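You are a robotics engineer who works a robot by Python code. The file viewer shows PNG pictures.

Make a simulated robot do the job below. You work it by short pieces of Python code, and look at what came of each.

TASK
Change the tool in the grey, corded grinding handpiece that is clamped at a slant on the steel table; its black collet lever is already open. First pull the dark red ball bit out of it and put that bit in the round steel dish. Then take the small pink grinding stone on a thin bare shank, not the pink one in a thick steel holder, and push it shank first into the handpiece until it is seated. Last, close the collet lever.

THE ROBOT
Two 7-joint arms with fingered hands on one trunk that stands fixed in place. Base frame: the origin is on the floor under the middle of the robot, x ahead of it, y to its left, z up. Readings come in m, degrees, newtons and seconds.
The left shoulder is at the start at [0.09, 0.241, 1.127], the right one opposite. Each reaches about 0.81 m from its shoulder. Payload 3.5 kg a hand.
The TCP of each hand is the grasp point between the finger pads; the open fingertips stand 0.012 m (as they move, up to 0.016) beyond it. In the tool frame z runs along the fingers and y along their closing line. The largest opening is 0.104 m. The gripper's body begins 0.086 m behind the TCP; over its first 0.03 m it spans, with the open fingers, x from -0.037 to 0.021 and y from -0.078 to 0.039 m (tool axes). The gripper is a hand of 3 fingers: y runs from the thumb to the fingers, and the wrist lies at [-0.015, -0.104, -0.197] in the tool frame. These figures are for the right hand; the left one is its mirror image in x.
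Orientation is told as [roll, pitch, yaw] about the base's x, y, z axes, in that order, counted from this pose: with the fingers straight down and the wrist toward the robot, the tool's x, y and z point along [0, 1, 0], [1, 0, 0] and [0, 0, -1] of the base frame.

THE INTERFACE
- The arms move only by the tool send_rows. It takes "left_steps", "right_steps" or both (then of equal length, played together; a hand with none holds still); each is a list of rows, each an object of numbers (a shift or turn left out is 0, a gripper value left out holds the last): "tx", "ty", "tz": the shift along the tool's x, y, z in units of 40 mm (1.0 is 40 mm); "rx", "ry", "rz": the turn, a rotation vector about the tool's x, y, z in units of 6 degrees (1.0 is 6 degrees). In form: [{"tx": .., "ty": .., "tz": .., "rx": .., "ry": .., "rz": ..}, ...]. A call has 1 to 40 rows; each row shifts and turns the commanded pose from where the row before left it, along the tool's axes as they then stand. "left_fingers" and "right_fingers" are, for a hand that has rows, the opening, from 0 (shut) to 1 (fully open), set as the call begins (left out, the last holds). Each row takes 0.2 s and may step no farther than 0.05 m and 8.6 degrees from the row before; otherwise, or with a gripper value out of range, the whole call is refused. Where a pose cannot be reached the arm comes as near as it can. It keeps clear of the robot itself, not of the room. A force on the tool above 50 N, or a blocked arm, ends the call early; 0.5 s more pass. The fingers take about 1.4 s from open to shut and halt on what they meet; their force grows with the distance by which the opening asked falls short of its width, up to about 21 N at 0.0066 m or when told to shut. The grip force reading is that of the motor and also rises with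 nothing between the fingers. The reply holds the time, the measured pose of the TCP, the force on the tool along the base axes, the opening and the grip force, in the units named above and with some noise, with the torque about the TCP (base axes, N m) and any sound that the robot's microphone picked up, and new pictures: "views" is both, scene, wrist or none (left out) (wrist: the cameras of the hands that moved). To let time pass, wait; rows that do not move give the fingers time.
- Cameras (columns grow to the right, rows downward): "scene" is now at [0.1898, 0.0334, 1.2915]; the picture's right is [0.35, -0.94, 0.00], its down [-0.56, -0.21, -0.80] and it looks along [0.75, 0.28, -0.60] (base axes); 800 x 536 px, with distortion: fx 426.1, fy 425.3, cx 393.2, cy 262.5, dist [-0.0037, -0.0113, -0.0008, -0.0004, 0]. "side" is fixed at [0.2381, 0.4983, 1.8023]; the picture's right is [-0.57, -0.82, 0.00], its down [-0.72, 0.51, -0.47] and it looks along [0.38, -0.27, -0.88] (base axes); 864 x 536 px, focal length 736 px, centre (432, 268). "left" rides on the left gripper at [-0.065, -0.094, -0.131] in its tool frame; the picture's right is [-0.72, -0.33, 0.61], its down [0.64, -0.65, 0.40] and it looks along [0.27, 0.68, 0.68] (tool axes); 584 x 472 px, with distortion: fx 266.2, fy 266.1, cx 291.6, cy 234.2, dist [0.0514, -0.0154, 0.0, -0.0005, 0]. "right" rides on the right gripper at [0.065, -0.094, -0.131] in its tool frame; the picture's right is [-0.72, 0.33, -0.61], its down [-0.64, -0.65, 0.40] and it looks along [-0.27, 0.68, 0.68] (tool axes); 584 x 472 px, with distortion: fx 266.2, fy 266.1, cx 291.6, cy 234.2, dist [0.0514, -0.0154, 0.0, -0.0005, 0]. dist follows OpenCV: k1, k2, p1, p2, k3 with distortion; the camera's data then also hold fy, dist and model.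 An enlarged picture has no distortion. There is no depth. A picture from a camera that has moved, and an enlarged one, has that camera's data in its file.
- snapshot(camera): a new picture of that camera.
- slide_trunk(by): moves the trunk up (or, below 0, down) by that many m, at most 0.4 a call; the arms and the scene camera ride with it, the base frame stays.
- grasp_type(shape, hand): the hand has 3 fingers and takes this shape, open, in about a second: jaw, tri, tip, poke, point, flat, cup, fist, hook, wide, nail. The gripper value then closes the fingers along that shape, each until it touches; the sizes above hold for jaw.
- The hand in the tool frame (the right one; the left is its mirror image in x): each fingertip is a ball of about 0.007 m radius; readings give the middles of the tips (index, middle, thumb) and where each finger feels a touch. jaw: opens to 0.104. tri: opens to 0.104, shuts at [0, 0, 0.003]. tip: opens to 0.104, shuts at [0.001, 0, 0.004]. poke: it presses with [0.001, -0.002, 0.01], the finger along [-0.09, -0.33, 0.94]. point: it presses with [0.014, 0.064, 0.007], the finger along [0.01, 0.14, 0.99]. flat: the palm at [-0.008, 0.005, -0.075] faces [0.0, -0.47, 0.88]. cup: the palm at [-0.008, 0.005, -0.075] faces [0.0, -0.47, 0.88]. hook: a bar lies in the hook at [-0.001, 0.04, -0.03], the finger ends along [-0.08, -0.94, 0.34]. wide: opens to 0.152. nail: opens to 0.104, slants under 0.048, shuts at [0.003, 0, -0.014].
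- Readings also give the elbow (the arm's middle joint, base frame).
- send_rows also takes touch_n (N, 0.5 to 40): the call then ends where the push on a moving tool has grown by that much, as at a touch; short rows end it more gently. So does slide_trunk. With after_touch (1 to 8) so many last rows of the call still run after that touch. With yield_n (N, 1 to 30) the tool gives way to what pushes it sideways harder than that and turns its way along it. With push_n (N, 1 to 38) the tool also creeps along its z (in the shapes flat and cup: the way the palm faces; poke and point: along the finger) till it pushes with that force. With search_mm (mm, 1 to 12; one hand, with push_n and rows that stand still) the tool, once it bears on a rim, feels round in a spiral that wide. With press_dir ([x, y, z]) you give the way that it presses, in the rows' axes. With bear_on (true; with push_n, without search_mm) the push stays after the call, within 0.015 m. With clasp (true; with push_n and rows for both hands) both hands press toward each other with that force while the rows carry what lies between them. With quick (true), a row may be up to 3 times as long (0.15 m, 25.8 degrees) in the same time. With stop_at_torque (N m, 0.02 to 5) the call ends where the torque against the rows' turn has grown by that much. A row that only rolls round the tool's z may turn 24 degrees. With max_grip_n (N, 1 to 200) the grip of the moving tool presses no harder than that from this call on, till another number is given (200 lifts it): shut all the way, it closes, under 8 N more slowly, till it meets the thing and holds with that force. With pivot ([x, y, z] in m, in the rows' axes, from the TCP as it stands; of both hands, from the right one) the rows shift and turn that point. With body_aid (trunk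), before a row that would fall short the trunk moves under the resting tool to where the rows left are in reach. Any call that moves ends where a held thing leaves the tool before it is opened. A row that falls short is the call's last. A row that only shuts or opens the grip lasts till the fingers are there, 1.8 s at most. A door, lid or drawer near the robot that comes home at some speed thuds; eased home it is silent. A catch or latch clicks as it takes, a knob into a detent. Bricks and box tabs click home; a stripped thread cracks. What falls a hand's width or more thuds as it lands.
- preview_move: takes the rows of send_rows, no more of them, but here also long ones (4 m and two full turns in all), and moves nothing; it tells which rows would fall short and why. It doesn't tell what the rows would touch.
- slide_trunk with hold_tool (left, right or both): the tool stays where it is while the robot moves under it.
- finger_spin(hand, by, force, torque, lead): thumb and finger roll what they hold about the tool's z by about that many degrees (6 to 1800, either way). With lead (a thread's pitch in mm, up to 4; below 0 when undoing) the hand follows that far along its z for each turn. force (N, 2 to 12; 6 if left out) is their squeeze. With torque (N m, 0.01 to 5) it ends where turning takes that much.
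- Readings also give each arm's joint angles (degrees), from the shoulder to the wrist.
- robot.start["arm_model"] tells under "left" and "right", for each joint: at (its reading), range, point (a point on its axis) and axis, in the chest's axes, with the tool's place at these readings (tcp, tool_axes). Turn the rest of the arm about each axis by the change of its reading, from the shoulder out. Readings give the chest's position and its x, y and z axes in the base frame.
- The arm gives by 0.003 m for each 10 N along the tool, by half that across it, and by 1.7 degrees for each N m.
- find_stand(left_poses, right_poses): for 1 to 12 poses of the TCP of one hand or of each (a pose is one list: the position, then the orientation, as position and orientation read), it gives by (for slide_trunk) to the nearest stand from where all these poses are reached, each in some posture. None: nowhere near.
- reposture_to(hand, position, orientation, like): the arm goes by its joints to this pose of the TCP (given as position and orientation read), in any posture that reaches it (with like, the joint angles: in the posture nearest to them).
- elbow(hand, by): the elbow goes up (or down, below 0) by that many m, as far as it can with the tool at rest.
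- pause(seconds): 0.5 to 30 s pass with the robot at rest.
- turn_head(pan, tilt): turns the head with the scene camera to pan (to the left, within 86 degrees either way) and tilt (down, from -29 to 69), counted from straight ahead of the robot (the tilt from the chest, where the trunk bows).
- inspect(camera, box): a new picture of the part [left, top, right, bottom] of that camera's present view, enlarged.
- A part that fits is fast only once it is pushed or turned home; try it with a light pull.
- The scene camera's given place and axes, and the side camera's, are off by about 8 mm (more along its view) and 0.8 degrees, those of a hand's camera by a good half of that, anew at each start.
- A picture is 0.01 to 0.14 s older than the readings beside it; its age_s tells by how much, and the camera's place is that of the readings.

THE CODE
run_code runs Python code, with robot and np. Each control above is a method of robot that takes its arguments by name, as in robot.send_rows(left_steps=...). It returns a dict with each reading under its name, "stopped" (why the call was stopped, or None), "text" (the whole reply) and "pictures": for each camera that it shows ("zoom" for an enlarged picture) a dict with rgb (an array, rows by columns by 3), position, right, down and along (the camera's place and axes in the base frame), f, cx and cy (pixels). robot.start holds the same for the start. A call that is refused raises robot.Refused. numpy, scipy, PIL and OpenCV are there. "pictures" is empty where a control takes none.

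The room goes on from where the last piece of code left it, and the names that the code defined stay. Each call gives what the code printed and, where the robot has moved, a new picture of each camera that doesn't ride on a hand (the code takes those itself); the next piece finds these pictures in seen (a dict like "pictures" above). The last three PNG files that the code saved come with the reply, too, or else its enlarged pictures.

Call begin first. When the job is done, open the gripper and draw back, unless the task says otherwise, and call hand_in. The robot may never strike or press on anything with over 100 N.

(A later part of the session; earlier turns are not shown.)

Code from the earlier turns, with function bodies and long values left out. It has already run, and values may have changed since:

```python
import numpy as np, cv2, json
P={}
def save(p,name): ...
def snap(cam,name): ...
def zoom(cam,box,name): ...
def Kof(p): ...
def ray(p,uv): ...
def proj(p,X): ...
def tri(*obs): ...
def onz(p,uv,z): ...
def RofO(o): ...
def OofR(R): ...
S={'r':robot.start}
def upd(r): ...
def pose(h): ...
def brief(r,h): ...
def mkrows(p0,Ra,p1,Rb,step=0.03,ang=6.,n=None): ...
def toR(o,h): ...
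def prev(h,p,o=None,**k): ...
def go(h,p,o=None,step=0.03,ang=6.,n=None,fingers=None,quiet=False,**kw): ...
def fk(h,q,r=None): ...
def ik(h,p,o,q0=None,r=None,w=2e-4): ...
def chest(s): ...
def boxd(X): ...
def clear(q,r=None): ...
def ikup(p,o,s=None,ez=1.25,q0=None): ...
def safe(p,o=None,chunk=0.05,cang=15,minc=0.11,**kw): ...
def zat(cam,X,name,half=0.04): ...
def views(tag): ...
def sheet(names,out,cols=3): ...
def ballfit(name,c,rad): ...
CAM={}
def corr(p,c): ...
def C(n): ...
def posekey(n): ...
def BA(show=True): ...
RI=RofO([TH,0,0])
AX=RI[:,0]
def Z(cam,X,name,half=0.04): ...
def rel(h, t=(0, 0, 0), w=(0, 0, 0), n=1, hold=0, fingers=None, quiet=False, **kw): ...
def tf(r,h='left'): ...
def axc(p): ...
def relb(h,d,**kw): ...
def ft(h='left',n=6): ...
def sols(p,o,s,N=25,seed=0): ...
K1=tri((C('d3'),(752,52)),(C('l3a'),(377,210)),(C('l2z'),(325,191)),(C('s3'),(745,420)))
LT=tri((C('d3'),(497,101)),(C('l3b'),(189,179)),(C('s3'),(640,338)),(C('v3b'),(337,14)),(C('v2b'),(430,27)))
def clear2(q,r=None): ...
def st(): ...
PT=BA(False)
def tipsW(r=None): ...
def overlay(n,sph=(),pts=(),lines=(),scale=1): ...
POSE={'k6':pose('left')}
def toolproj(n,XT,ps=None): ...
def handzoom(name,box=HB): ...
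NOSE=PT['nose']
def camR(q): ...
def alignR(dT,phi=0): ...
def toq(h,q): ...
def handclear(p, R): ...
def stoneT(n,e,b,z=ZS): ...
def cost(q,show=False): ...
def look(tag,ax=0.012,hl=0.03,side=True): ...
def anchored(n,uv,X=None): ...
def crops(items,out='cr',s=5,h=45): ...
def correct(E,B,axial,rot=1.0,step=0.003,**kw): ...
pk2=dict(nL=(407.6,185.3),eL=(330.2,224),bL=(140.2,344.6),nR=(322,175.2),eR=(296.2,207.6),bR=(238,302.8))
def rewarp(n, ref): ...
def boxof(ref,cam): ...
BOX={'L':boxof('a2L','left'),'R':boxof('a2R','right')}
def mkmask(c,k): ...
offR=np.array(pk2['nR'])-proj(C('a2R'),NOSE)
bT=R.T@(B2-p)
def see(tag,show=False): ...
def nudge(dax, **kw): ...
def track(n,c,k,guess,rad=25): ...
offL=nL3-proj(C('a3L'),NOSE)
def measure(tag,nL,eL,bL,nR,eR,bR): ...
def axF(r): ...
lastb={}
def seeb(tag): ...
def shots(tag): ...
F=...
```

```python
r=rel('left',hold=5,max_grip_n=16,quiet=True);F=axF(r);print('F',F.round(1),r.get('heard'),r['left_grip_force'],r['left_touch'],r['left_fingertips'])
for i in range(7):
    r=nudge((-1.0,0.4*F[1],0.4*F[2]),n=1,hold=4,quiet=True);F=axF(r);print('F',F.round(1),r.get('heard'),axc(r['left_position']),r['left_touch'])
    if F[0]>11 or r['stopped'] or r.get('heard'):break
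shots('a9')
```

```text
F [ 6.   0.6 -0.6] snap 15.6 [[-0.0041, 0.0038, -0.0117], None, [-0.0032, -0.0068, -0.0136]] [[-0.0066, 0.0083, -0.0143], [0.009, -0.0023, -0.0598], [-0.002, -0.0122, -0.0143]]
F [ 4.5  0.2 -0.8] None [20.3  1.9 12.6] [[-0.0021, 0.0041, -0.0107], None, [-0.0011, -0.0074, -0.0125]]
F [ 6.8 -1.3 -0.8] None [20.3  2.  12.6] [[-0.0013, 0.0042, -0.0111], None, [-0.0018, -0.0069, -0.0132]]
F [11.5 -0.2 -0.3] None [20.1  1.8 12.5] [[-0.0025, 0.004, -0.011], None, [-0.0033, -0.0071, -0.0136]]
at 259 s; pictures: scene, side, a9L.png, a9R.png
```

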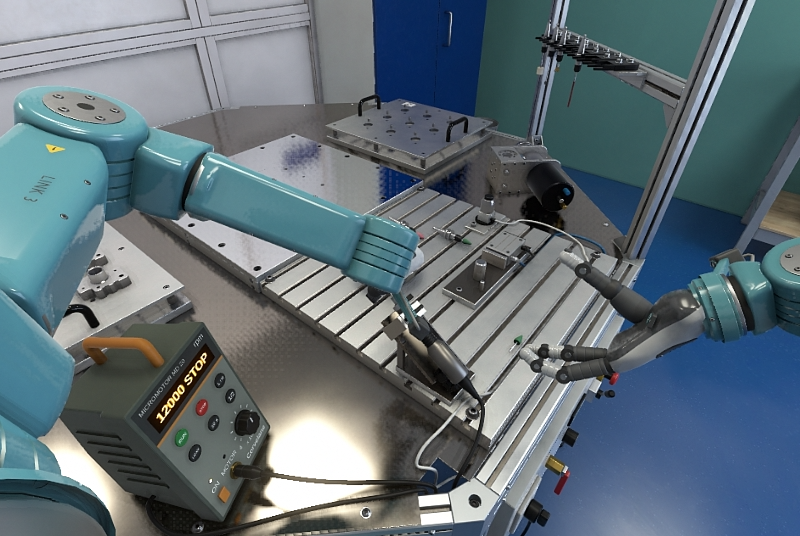

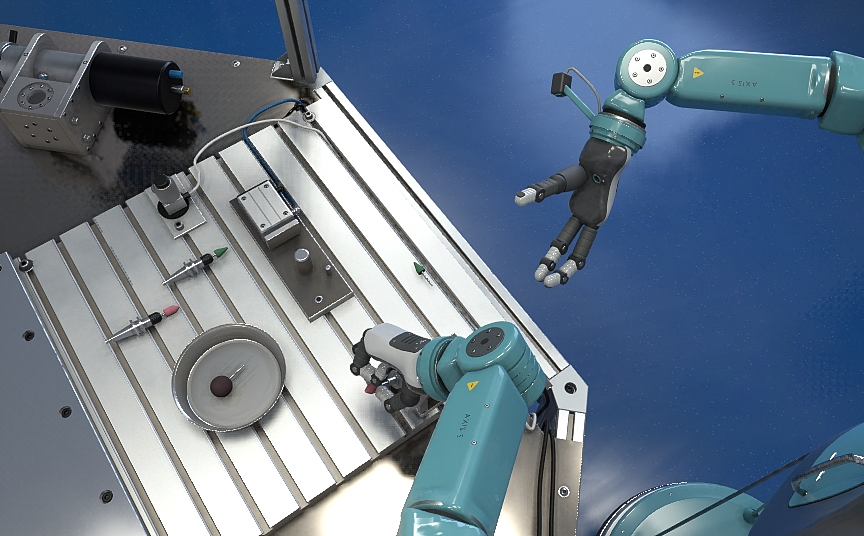

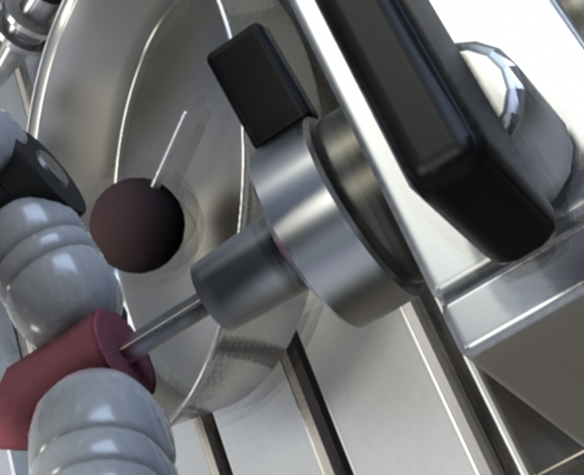

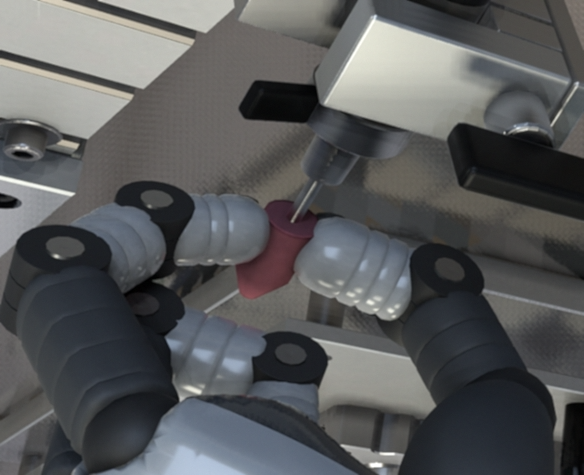

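```python
for i in range(12):
    r=nudge((1.0 if F[0]>1 else 0.7,0.3*F[1],0.3*F[2]),n=1,hold=4,quiet=True);F=axF(r);print('F',F.round(1),r.get('heard'),axc(r['left_position']))
    if F[0]<-2.5 or r['stopped'] or r.get('heard'):break
shots('a10')
for i in range(4):
    if abs(F[0])<0.9:break
    r=nudge((0.45*F[0],0.3*F[1],0.3*F[2]),n=1,hold=4,quiet=True);F=axF(r);print('F',F.round(1),r.get('heard'),axc(r['left_position']))
```

```text
F [8.3 0.1 0.6] None [20.2  1.8 12.4]
F [ 7.  -1.2  0.1] None [20.3  1.9 12.4]
F [4.7 0.1 0.9] None [20.4  1.8 12.4]
F [1.7 0.3 0.3] None [21.4  1.8 11.8]
F [ 1.3  0.1 -0.1] None [21.4  1.8 11.8]
F [-1.6  1.4  0.7] None [22.   1.6 11.8]
F [-4.4  0.4  0.7] None [21.8  1.5 13.5]
F [-1.1  1.6 -1.9] None [21.6  1.3 13.7]
F [ 0.3  0.4 -0.7] None [21.6  1.3 13.6]
at 269 s; pictures: scene, side, a10L.png, a10R.png
```

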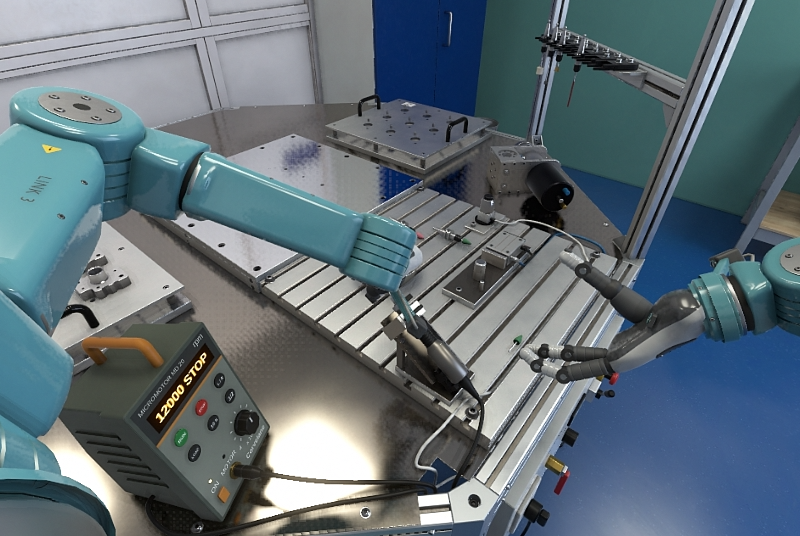

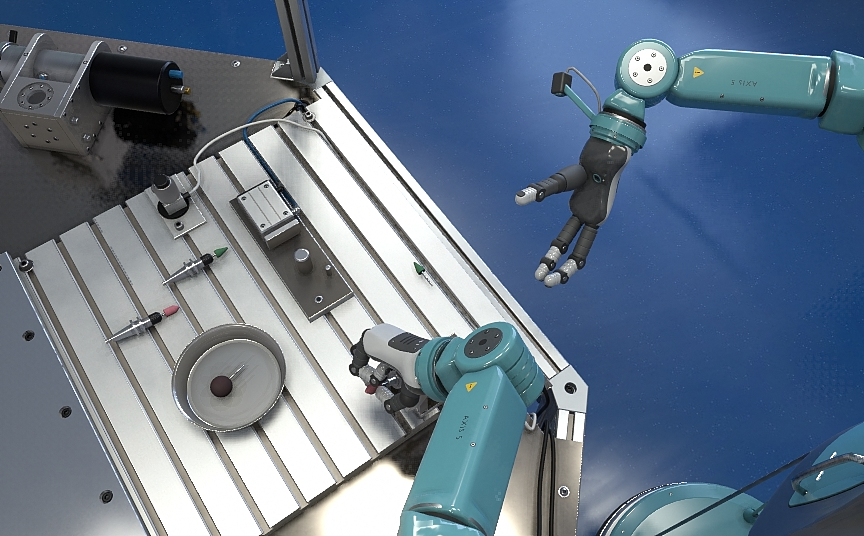

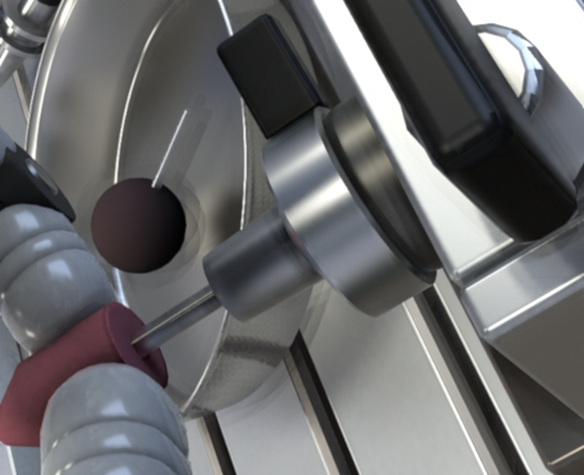

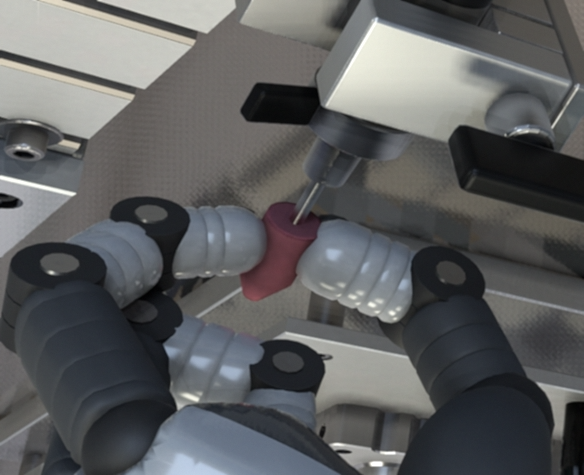

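```python
r=rel('left',hold=5,fingers=0.35);print(r.get('heard'),r.get('left_touch'),axF(r))
r=nudge((8,0,-25),n=5,touch_n=4);print(r.get('heard'))
r=nudge((15,0,-30),n=4,hold=2);st()
Z('left',NOSE-0.005*AX,'b1L',0.035);Z('right',NOSE-0.008*AX,'b1R',0.04)
save(P['b1L'],'b1L');save(P['b1R'],'b1R')
```

```text
left t 271.3 stop None p [0.5048, 0.3989, 0.9581] o [29.8, -3.6, 5.6] F [1.3, -0.2, -0.4] T [0.0, -0.02, 0.0] open 0.0367 grip 0.0
None None [-0.1049  0.05   -0.2083]
left t 272.9 stop None p [0.5045, 0.3892, 0.9857] o [29.8, -3.6, 5.6] F [-0.2, 0.4, 0.7] T [-0.05, 0.0, 0.03] open 0.0367 grip 0.1
None
left t 274.2 stop None p [0.5032, 0.3873, 1.0178] o [29.8, -3.6, 5.6] F [0.7, -0.3, 0.5] T [-0.03, 0.0, -0.01] open 0.0367 grip 0.0
  q [110.7, 61.5, -117.5, 118.0, 39.7, -81.2, 62.6] elbow [0.2215, 0.4943, 1.2661] clear 0.193 0.178 chest [0.0361, 0.0002, 1.2396]
at 274 s; pictures: scene, side, b1R_f.png, b1L.png, b1R.png
```

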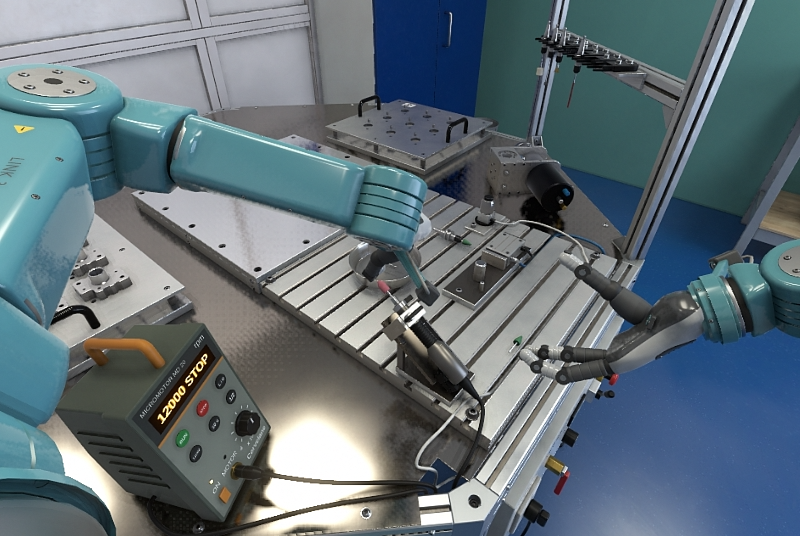

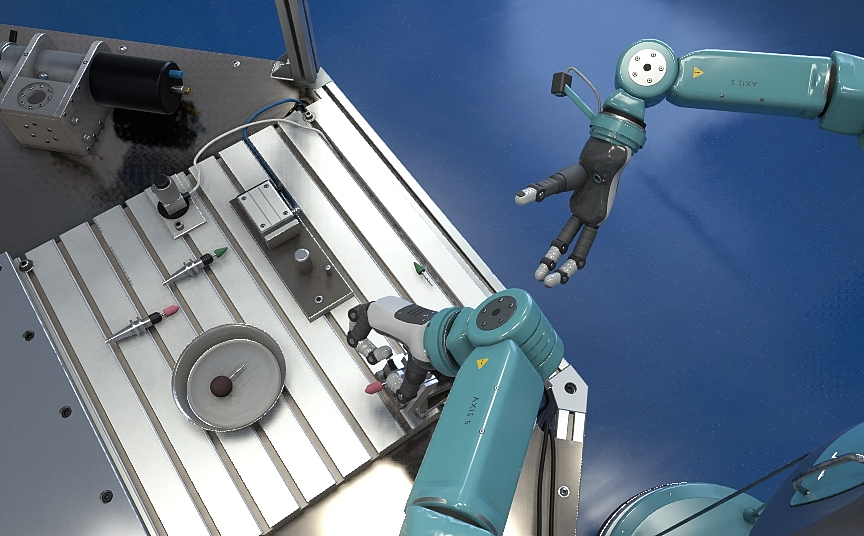

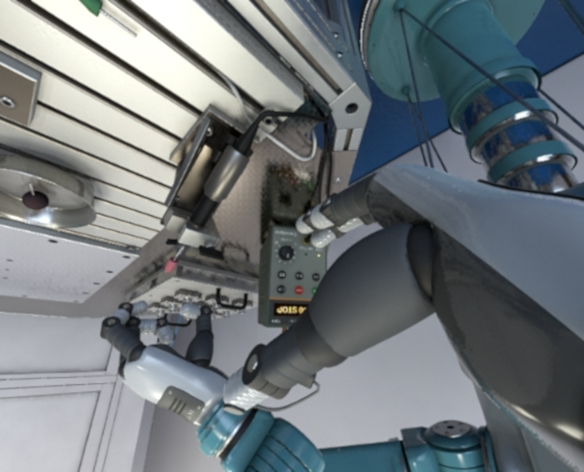

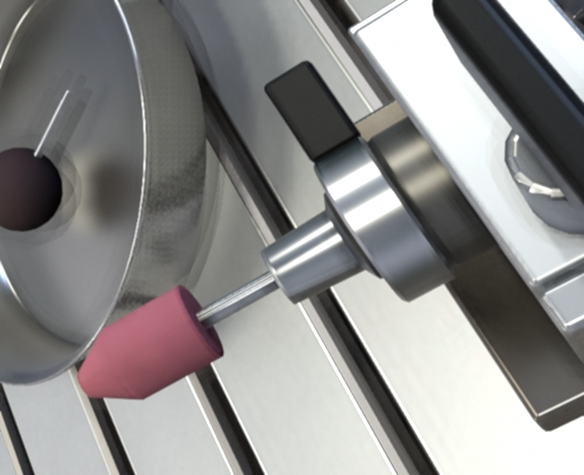

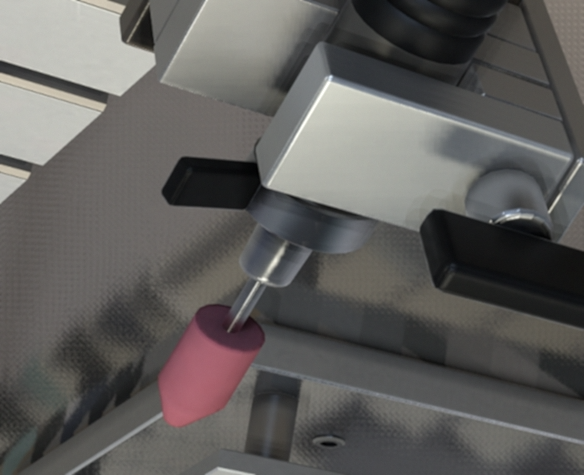

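```python
qL=anchored('b1L',(279,276));qR=anchored('b1R',(263,270))
def axm(X): return (RI.T@(np.array(X)-NOSE)*1000).round(1)
for nm,a,b in [('stone base',(203,321),(230,331)),('stone tip',(86,388),(172,420))]:
    t=tri((qL,a),(qR,b));print(nm,axm(t[0]),t[1])
print('tab front outer top',axm(tri((C('b1L'),(267,88)),(C('l3b'),(168,211)),(C('v3b'),(322,33)),(C('s3'),(624,320)))[0]))
print('tab rear outer top',axm(tri((C('b1L'),(306,63)),(C('l3b'),(197,172)),(C('v3b'),(360,1)),(C('s3'),(655,352)))[0]))
print('tab tip mid',axm(LT[0]),'c1',axm(PT['c1']),'K1',axm(K1[0]),'plate corner',axm([0.5326,0.3725,0.9273]),'vblock',axm([0.5331,0.3321,0.9314]))
safe([0.55,0.42,1.07],[0,5,0])
r=upd(robot.grasp_type(shape='poke',hand='left'));print(r['left_fingertips'],r['left_opening'])
p,R=pose('left');Z('scene',p-0.04*R[:,2],'pk1',0.08);snap('left','pk2');Z('right',p-0.04*R[:,2],'pk3',0.09)
for n in ['pk1','pk2','pk3']:save(P[n],n)
```

```text
stone base [13.2 -0.5 -0.4] [0.0001, 0.0001]
stone tip [34.7 -0.3  0.5] [0.0001, 0.0001]
tab front outer top [-13.6  23.2  -7. ]
tab rear outer top [-20.4  22.6  -8.4]
tab tip mid [-16.9  21.8  -8.8] c1 [-28.5  15.3 -21. ] K1 [-38.   -5.1 -50.1] plate corner [-17.3  29.2  25.3] vblock [-49.3  29.7   0.3]
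left t 277.2 stop None p [0.5487, 0.4199, 1.069] o [-0.3, 5.4, -0.2] F [0.1, 0.4, 0.9] T [0.0, 0.02, 0.04] open 0.0367 grip 0.0
  q [113.3, 67.6, -106.9, 89.5, 84.4, -59.8, 24.1] elbow [0.1906, 0.5087, 1.2751] clear 0.208 0.272 chest [0.0356, 0.001, 1.2428]
[[-0.0009, 0.0071, 0.0042], [0.01, -0.0031, -0.0418], [-0.0116, 0.0017, -0.0391]] 0.0
at 279 s; pictures: scene, side, pk1.png, pk2.png, pk3.png
```

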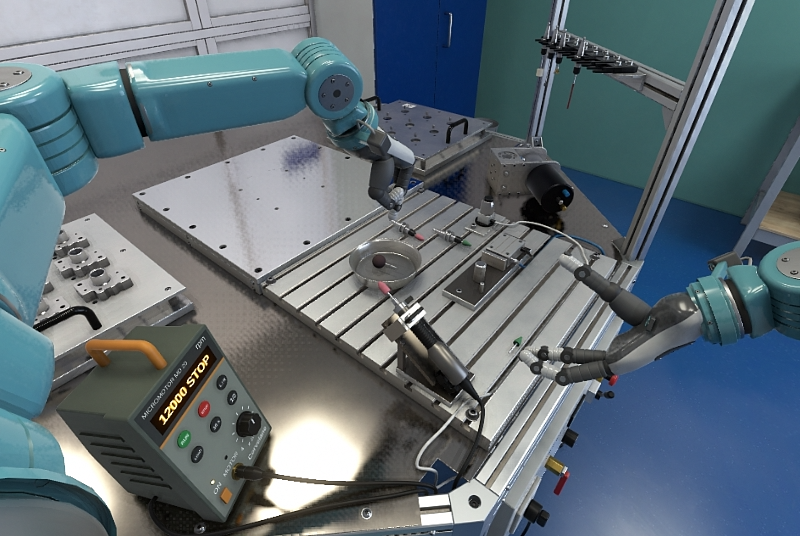

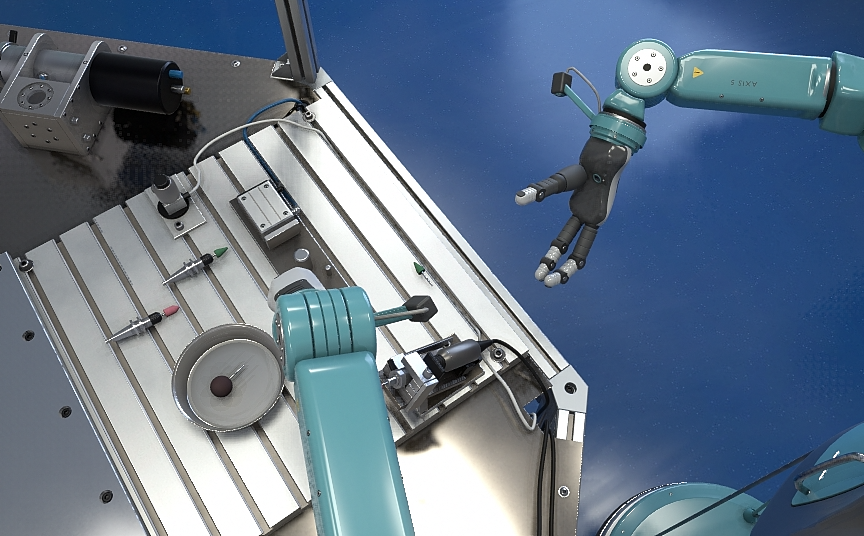

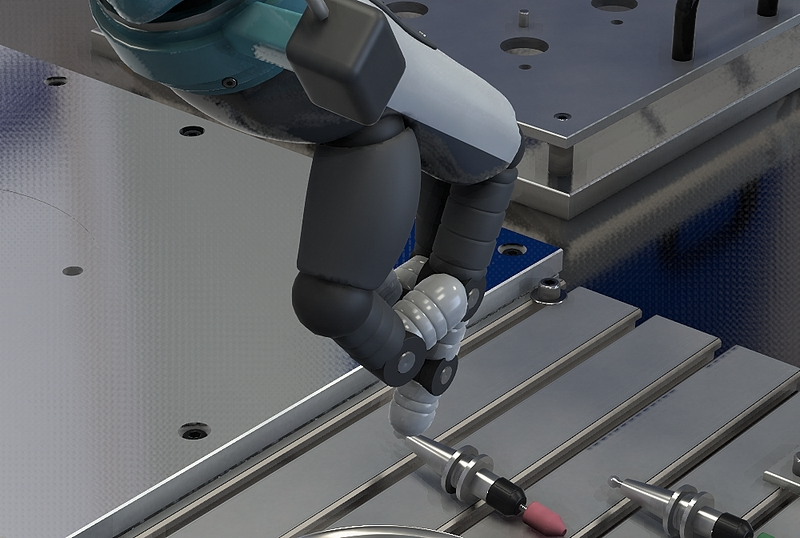

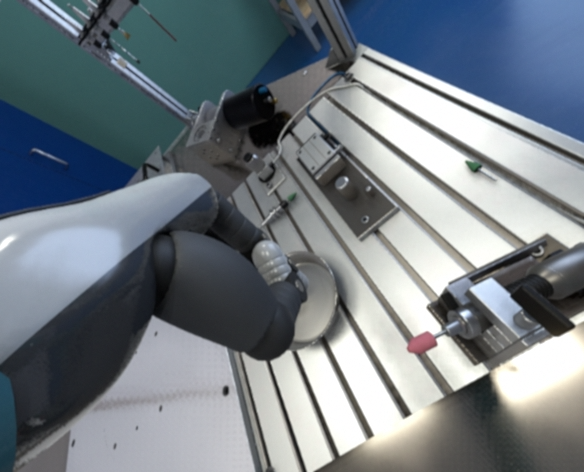

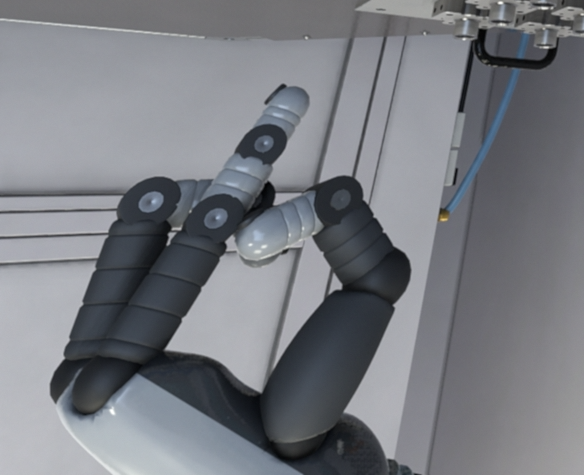

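```python
CAM['pk2']='left'
r=upd(robot.pause(seconds=0.5));print(r['left_fingertips'])
p,R=pose('left')
for nm,a,b in [('itip',(412,415),(291,102)),('iDIP',(437,375),(262,143)),('iPIP',(460,292),(215,215)),('iMCP',(492,175),(105,385)),('ttip',(445,297),(256,240)),('tIP',(396,360),(337,198)),('tMCP',(322,300),(385,275)),('tbase',(375,150),(295,420))]:
    t=tri((C('pk1'),a),(C('pk3'),b));print(nm,(R.T@(t[0]-p)*1000).round(0),t[1])
r=upd(robot.grasp_type(shape='point',hand='left'));r=upd(robot.pause(seconds=0.5));print(r['left_fingertips'],r['left_opening'])
p,R=pose('left');X=p-0.04*R[:,2]+0.01*R[:,1];Z('scene',X,'pt1',0.08);Z('right',X,'pt3',0.09);snap('left','pt2')
for n in ['pt1','pt2','pt3']:save(P[n],n)
```

```text
[[-0.0014, 0.0012, 0.0041], [0.0093, -0.0025, -0.0472], [-0.0069, -0.0026, -0.0407]]
itip [ 0. 10.  6.] [0.0002, 0.0002]
iDIP [-5. 15. -9.] [0.0007, 0.0007]
iPIP [ -6.  21. -34.] [0.0003, 0.0003]
iMCP [-10.  30. -76.] [0.0056, 0.0056]
ttip [-12.   7. -40.] [0.0009, 0.0009]
tIP [-12. -14. -26.] [0.0003, 0.0003]
tMCP [ -6. -41. -51.] [0.0, 0.0]
tbase [ -9. -24. -92.] [0.0012, 0.0012]
[[-0.0133, 0.0621, -0.0002], [0.0099, -0.0068, -0.0578], [-0.0179, 0.031, -0.0277]] 0.0
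at 281 s; pictures: scene, side, pt1.png, pt2.png, pt3.png
```

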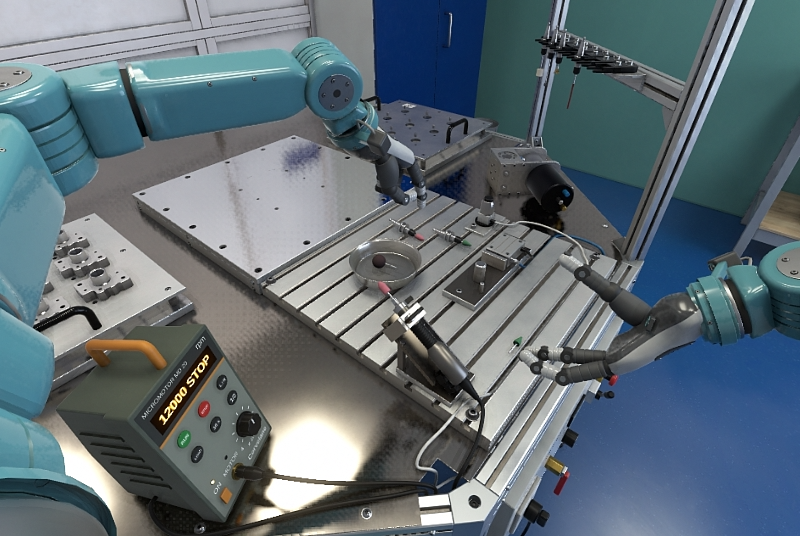

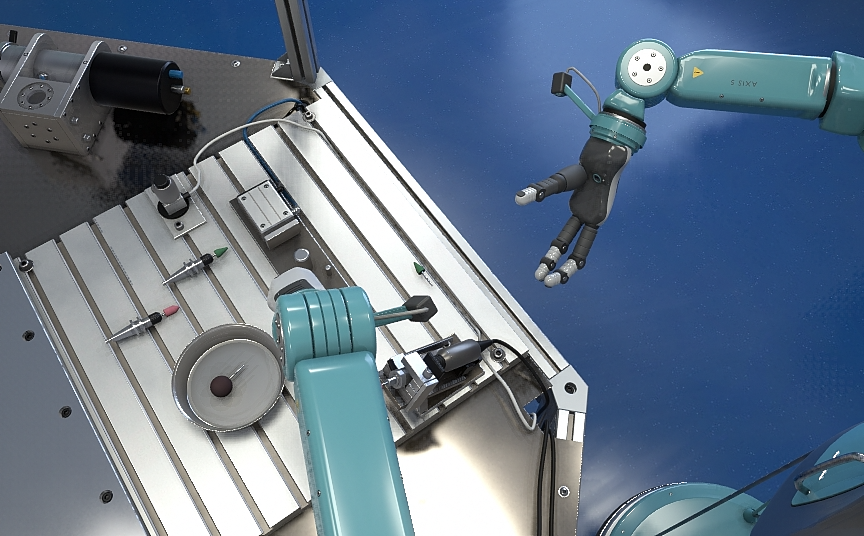

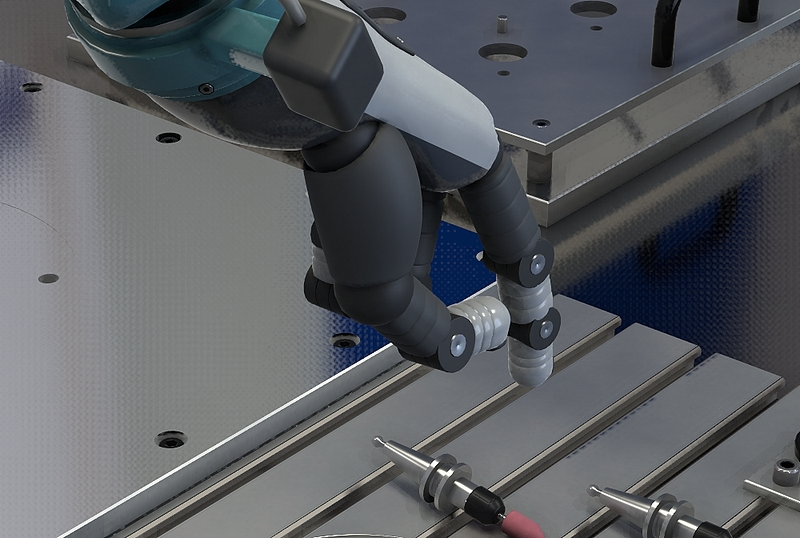

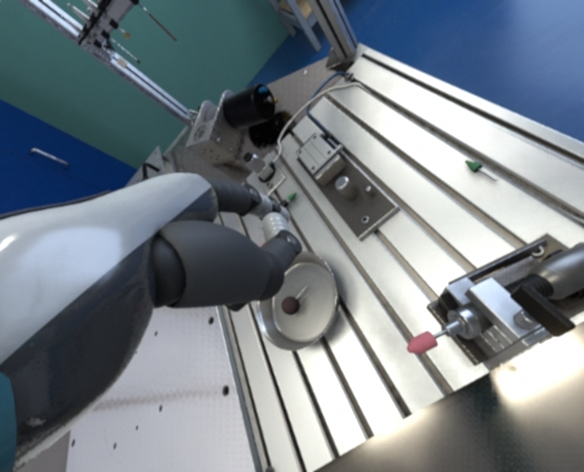

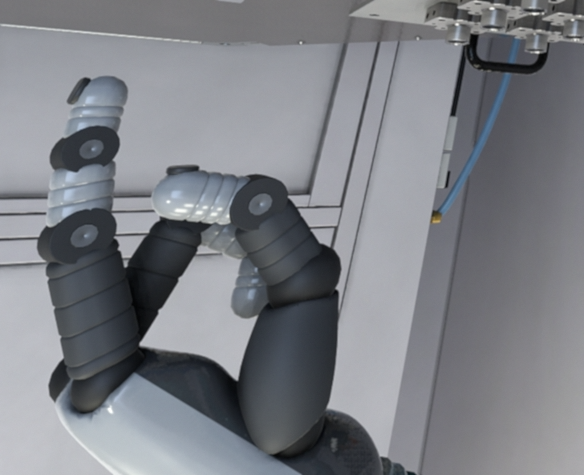

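```python
r=upd(robot.grasp_type(shape='tip',hand='left'));r=rel('left',hold=6,fingers=0.55,quiet=True);r=upd(robot.pause(seconds=0.5));print(r['left_fingertips'],r['left_opening'])
p,R=pose('left');X=p-0.04*R[:,2];Z('scene',X,'tp1',0.08);Z('right',X,'tp3',0.09);snap('left','tp2');CAM['tp2']='left'
for n in ['tp1','tp2','tp3']:save(P[n],n)
```

```text
[[0.0003, 0.0358, 0.0039], [0.0092, -0.0032, -0.0472], [0.0004, -0.0369, 0.0035]] 0.0581
at 285 s; pictures: scene, side, tp1.png, tp2.png, tp3.png
```

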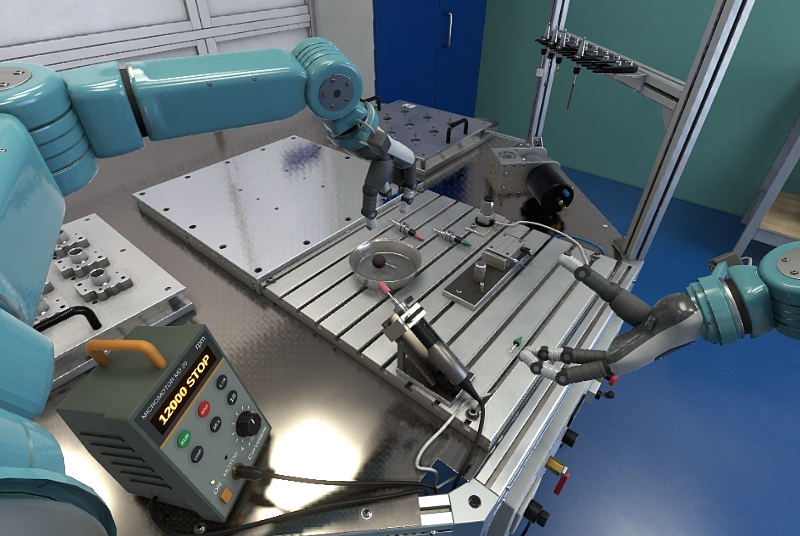

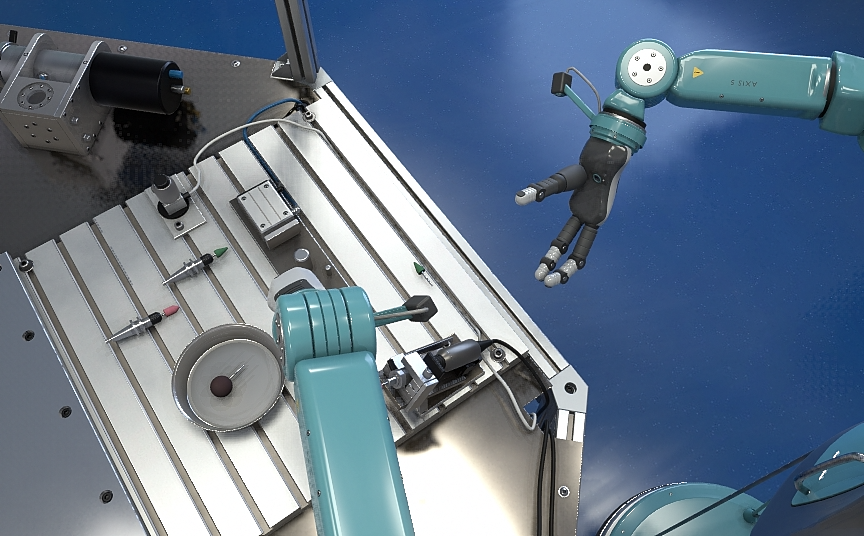

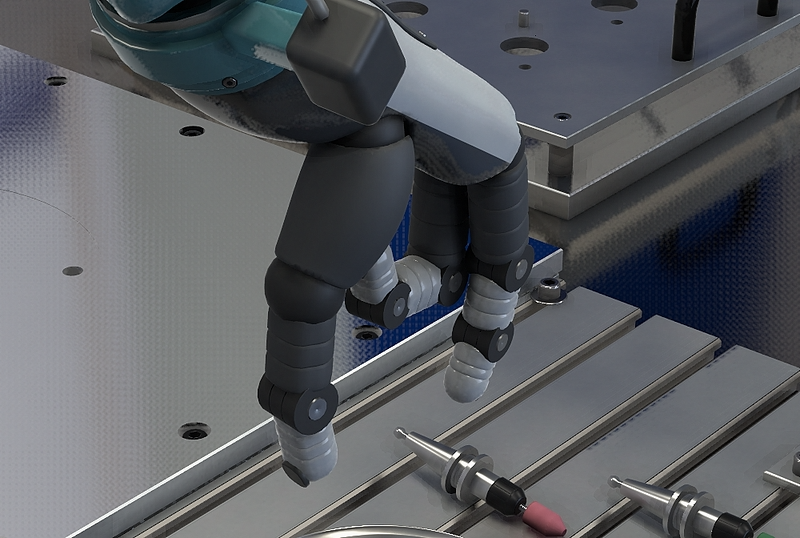

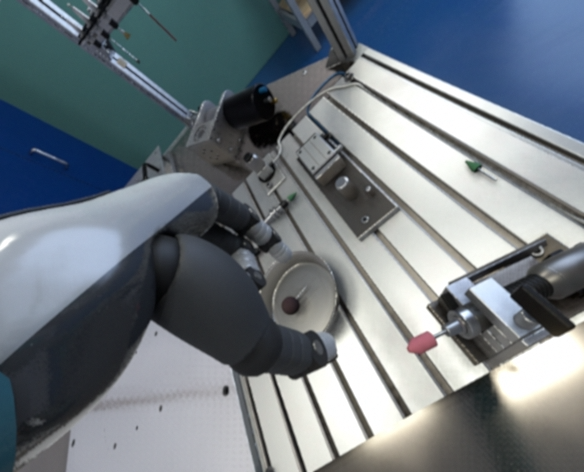

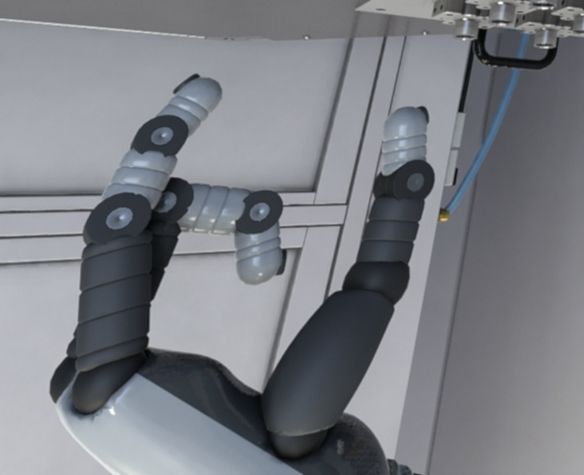

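```python
J={}
for nm,a,b in [('itip',(468,382),(200,95)),('iDIP',(484,338),(162,135)),('iPIP',(500,266),(118,217)),('mDIP',(378,303),(258,211)),('mPIP',(438,282),(167,200)),('ttip',(308,458),(405,127)),('tIP',(297,402),(402,181)),('tMCP',(302,290),(378,280)),('tbase',(365,150),(295,420))]:
    t=tri((C('tp1'),a),(C('tp3'),b));J[nm]=R.T@(t[0]-p)*1000;print(nm,J[nm].round(0),t[1])
TIP=np.array([0.3,35.8,3.9]);sh_=TIP-J['itip'];print(sh_)
for k in J:J[k]=J[k]+sh_*0.5
J['itip']=TIP;J['iMCP']=np.array([-8,30,-80.]);J['mtip']=np.array([9,-3,-47.]);J['mMCP']=np.array([12,32,-82.])
def caps(a,b,ra,rb,n=5): return [(J[a]+(J[b]-J[a])*t,ra+(rb-ra)*t) for t in np.linspace(0,1,n)]
HS=caps('itip','iDIP',7,8.5,4)+caps('iDIP','iPIP',8.5,9.5)+caps('iPIP','iMCP',9.5,11)+caps('mtip','mDIP',7,9,3)+caps('mDIP','mPIP',9,10)+caps('mPIP','mMCP',10,11)+caps('ttip','tIP',8,9.5,3)+caps('tIP','tMCP',9.5,11)+caps('tMCP','tbase',13,20)+[(np.array([5,0,-100.]),28),(np.array([15,-72,-153.]),43),(np.array([-68,-100,-138.]),25)]
HC=np.array([c for c,_ in HS]);HR=np.array([x for _,x in HS])
def sdbox(X,lo,hi):
    c=(np.array(lo)+hi)/2;h=(np.array(hi)-lo)/2;q=np.abs(X-c)-h;return np.linalg.norm(np.maximum(q,0),axis=1)+np.minimum(q.max(1),0)
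def sdcyl(X,a0,a1,rad):
    q=np.c_[np.abs(X[:,0]-(a0+a1)/2)-(a1-a0)/2,np.hypot(X[:,1],X[:,2])-rad];return np.linalg.norm(np.maximum(q,0),axis=1)+np.minimum(q.max(1),0)
def sdall(X):
    return {'ring':sdcyl(X,-30,-12,11.5),'nose':sdcyl(X,-12,0,5.5),'stone':sdcyl(X,0,35,6),'top':sdbox(X,[-46,-35,-21],[-28.5,15.3,-11]),'vblock':sdbox(X,[-50,-35,0],[-28.5,30,25]),'plate':sdbox(X,[-160,-35,25],[-17.3,29.5,31]),'knob':sdbox(X,[-43,-37,-52],[-33,-3,-20]),'side':sdbox(X,[-50,-43,-21],[-28,-35,30]),'bar':sdbox(X,[-170,32,15],[-45,42,28])}
def sdtab(X,th):
    c,s=np.cos(np.radians(th)),np.sin(np.radians(th));Y=np.c_[X[:,0],X[:,1]*c-X[:,2]*s,-X[:,1]*s-X[:,2]*c];return sdbox(Y,[-20.7,10,-2],[-13.5,24.5,2])
def tipat(ang,rad=20.5,ax=-15.5): return np.array([ax,rad*np.cos(np.radians(ang)),-rad*np.sin(np.radians(ang))])
def hand_ax(tip,R): return tip+(HC-TIP)@(RI.T@R).T
def evalR(R,angs):
    out=[]
    for a in angs:
        X=hand_ax(tipat(a),R);d={k:(v-HR)[(1 if k in('ring','top') else 0):].min() for k,v in sdall(X).items()}
        d['ring']+=5;d['tab']=(sdtab(X,a+26)-HR)[2:].min()+6
        k=min(d,key=d.get);out.append((round(float(d[k]),1),k))
    return out
def tcp_for(tip,R): return NOSE+RI@tip/1000-R@TIP/1000
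res=[]
for roll in range(-50,21,10):
    for pitch in range(-20,51,10):
        for yaw in range(-90,31,15):
            R=RofO([roll,pitch,yaw]);e=evalR(R,[-8,15,40,65,85]);w=tcp_for(tipat(0),R)+R@np.array([0.015,-0.104,-0.197])
            res.append((min(x[0] for x in e),roll,pitch,yaw,round(float(np.linalg.norm(w-[0.056,0.24,1.24])),3),w.round(2),e))
res=[x for x in res if x[4]<0.59];res.sort(key=lambda x:-x[0])
for x in res[:12]:print(x)
```

```text
itip [ 1. 38.  5.] [0.0, 0.0]
iDIP [ 1. 44. -9.] [0.0003, 0.0003]
iPIP [ -2.  46. -35.] [0.0008, 0.0008]
mDIP [ 12.   5. -30.] [0.0007, 0.0007]
mPIP [ 12.  34. -28.] [0.0007, 0.0007]
ttip [  2. -36.   4.] [0.0011, 0.0011]
tIP [  3. -41. -17.] [0.001, 0.001]
tMCP [  1. -41. -52.] [0.0005, 0.0005]
tbase [ -7. -25. -92.] [0.0016, 0.0016]
[-0.9479 -2.6206 -0.9925]
(6.0, -40, 40, -30, 0.589, array([0.58, 0.49, 1.15]), [(6.0, 'vblock'), (7.0, 'vblock'), (7.5, 'top'), (6.5, 'top'), (6.5, 'top')])
(6.0, -40, 50, -15, 0.588, array([0.58, 0.49, 1.15]), [(6.0, 'vblock'), (7.0, 'vblock'), (8.1, 'top'), (7.2, 'top'), (7.0, 'ring')])
(6.0, -30, 40, -30, 0.573, array([0.58, 0.46, 1.17]), [(6.0, 'vblock'), (7.0, 'vblock'), (7.1, 'top'), (6.1, 'top'), (6.1, 'top')])
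(6.0, -30, 40, -15, 0.553, array([0.55, 0.47, 1.17]), [(6.0, 'vblock'), (7.0, 'vblock'), (8.1, 'top'), (7.2, 'top'), (7.2, 'top')])
(6.0, -30, 50, -15, 0.582, array([0.59, 0.46, 1.16]), [(6.0, 'vblock'), (7.0, 'vblock'), (7.7, 'top'), (6.7, 'top'), (6.7, 'top')])
(6.0, -30, 50, 0, 0.562, array([0.56, 0.47, 1.16]), [(6.0, 'vblock'), (7.0, 'vblock'), (8.4, 'nose'), (7.8, 'top'), (6.9, 'ring')])
(6.0, -20, 40, -15, 0.541, array([0.56, 0.44, 1.18]), [(6.0, 'vblock'), (7.0, 'vblock'), (7.6, 'top'), (6.7, 'top'), (6.7, 'top')])
(6.0, -20, 40, 0, 0.524, array([0.53, 0.44, 1.18]), [(6.0, 'vblock'), (7.0, 'vblock'), (8.4, 'nose'), (7.7, 'top'), (7.7, 'top')])
(6.0, -20, 40, 15, 0.504, array([0.51, 0.44, 1.18]), [(6.0, 'vblock'), (7.0, 'vblock'), (8.4, 'nose'), (8.4, 'nose'), (7.3, 'ring')])
(6.0, -20, 50, -15, 0.574, array([0.59, 0.43, 1.17]), [(6.0, 'vblock'), (7.0, 'vblock'), (7.2, 'top'), (6.2, 'top'), (6.2, 'top')])
(6.0, -20, 50, 0, 0.561, array([0.57, 0.44, 1.17]), [(6.0, 'vblock'), (7.0, 'vblock'), (8.2, 'top'), (7.3, 'top'), (7.3, 'top')])
(6.0, -20, 50, 15, 0.544, array([0.55, 0.45, 1.17]), [(6.0, 'vblock'), (7.0, 'vblock'), (8.4, 'nose'), (8.1, 'ring'), (6.7, 'ring')])
at 285 s; pictures: none, as the robot has not moved
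```

```python
RL=RofO([-20,38,-4]);print(evalR(RL,[-12,0,20,40,60,80,100]))
def clr(tip,R,th=22):
    X=hand_ax(np.array(tip,float),R);d={k:(v-HR).min() for k,v in sdall(X).items()};d['tab']=(sdtab(X,th)-HR).min();k=min(d,key=d.get);return round(float(d[k]),1),k
path=[(10,60,-70),(0,50,-20),(-12,40,3),(-15.5,30,5),tuple(tipat(-13,21.5))]
for a,b in zip(path[:-1],path[1:]): print([clr(np.array(a)+(np.array(b)-a)*t,RL) for t in (0,0.5,1)])
p0=tcp_for(np.array(path[0]),RL);print(p0,ik('left',tcp_for(tipat(0),RL),RL))
prev('left',p0,RL)
safe(p0,RL)
def tipax():
    return axm(tipsW()[0])
print(tipax(),S['r']['left_fingertips'])
```

```text
[(6.0, 'vblock'), (6.0, 'vblock'), (7.8, 'vblock'), (8.3, 'top'), (7.5, 'top'), (7.5, 'top'), (7.2, 'ring')]
[(67.0, 'tab'), (43.9, 'tab'), (25.3, 'tab')]
[(25.3, 'tab'), (15.8, 'tab'), (12.3, 'vblock')]
[(12.3, 'vblock'), (8.6, 'vblock'), (6.0, 'vblock')]
[(6.0, 'vblock'), (5.1, 'tab'), (3.0, 'ring')]
[0.5377 0.3475 1.0475] (array([  96.1,   53.2, -103.5,   64.6,  112.1,  -76.1,   15.4]), 0.0, array([0.259, 0.466, 1.235]))
every row is in reach
left fingertips at the last pose, as now bent (base frame): [[0.565, 0.345, 1.024], [0.563, 0.371, 1.084], [0.508, 0.349, 1.069]]
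left t 288.2 stop None p [0.5416, 0.3472, 1.0498] o [-20.4, 38.0, -4.1] F [0.4, 0.6, -0.1] T [0.01, -0.02, 0.02] open 0.0581 grip 0.0
  q [102.8, 42.8, -103.3, 48.8, 115.7, -86.2, 12.6] elbow [0.2974, 0.4265, 1.2666] clear 0.208 0.247 chest [0.0364, -0.0005, 1.2423]
[ 10.9  63.9 -72.2] [[0.0003, 0.0358, 0.0039], [0.0092, -0.0032, -0.0472], [0.0004, -0.0369, 0.0035]]
at 288 s; pictures: scene, side
```

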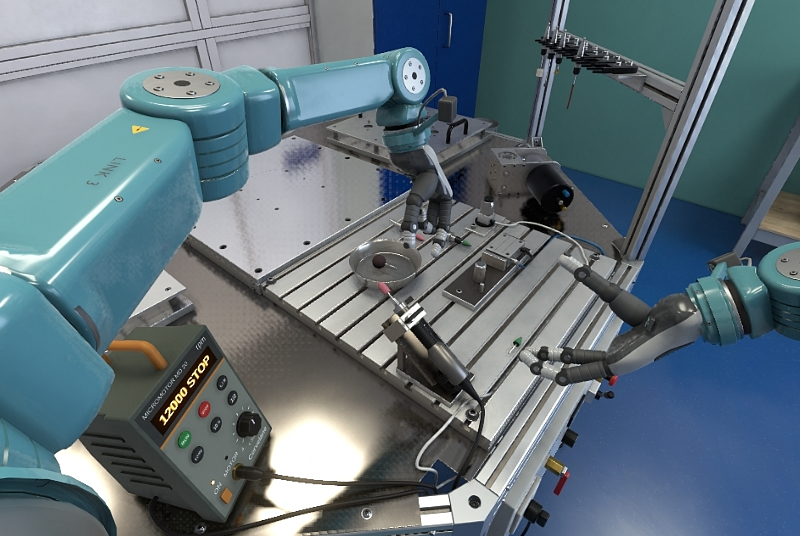

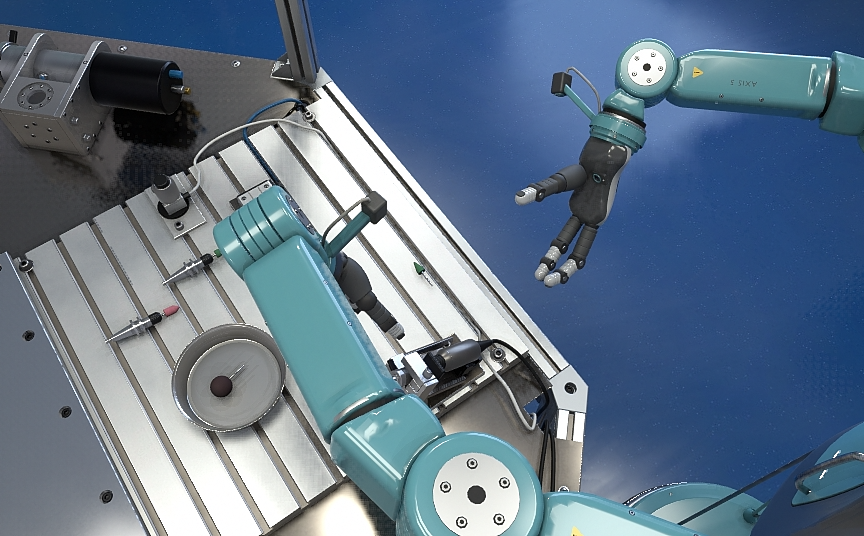

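```python
go('left',tcp_for(np.array(path[1]),RL),RL,step=0.005,touch_n=3);print(tipax())
go('left',tcp_for(np.array(path[2]),RL),RL,step=0.004,touch_n=3);r=upd(robot.pause(seconds=0.5));print(tipax());st()
def lv(tag):
    X=NOSE+RI@np.array([-0.012,0.012,-0.008])
    Z('left',X,tag+'L',0.038);Z('right',X,tag+'R',0.045);Z('scene',X,tag+'S',0.045)
    T=tipsW()
    for c in 'LRS': overlay(tag+c,[(T[0],0.007)],[NOSE,LT[0]])
lv('c1')
```

```text
left t 291.0 stop None p [0.5251, 0.3661, 0.9991] o [-19.9, 38.0, -3.7] F [0.0, -0.2, 0.4] T [0.01, -0.03, -0.01] open 0.0581 grip 0.1
[ -0.   47.4 -19.1]
left t 292.8 stop None p [0.5195, 0.3691, 0.9727] o [-19.9, 38.0, -3.7] F [-1.0, -0.6, -0.8] T [-0.01, 0.0, 0.0] open 0.0581 grip 0.1
[-11.6  41.9   4.8]
  q [98.2, 48.1, -108.0, 55.4, 116.9, -76.8, 10.6] elbow [0.2769, 0.4441, 1.2333] clear 0.186 0.182 chest [0.0361, 0.0005, 1.238]
at 293 s; pictures: scene, side, c1L_o.png, c1R_o.png, c1S_o.png
```

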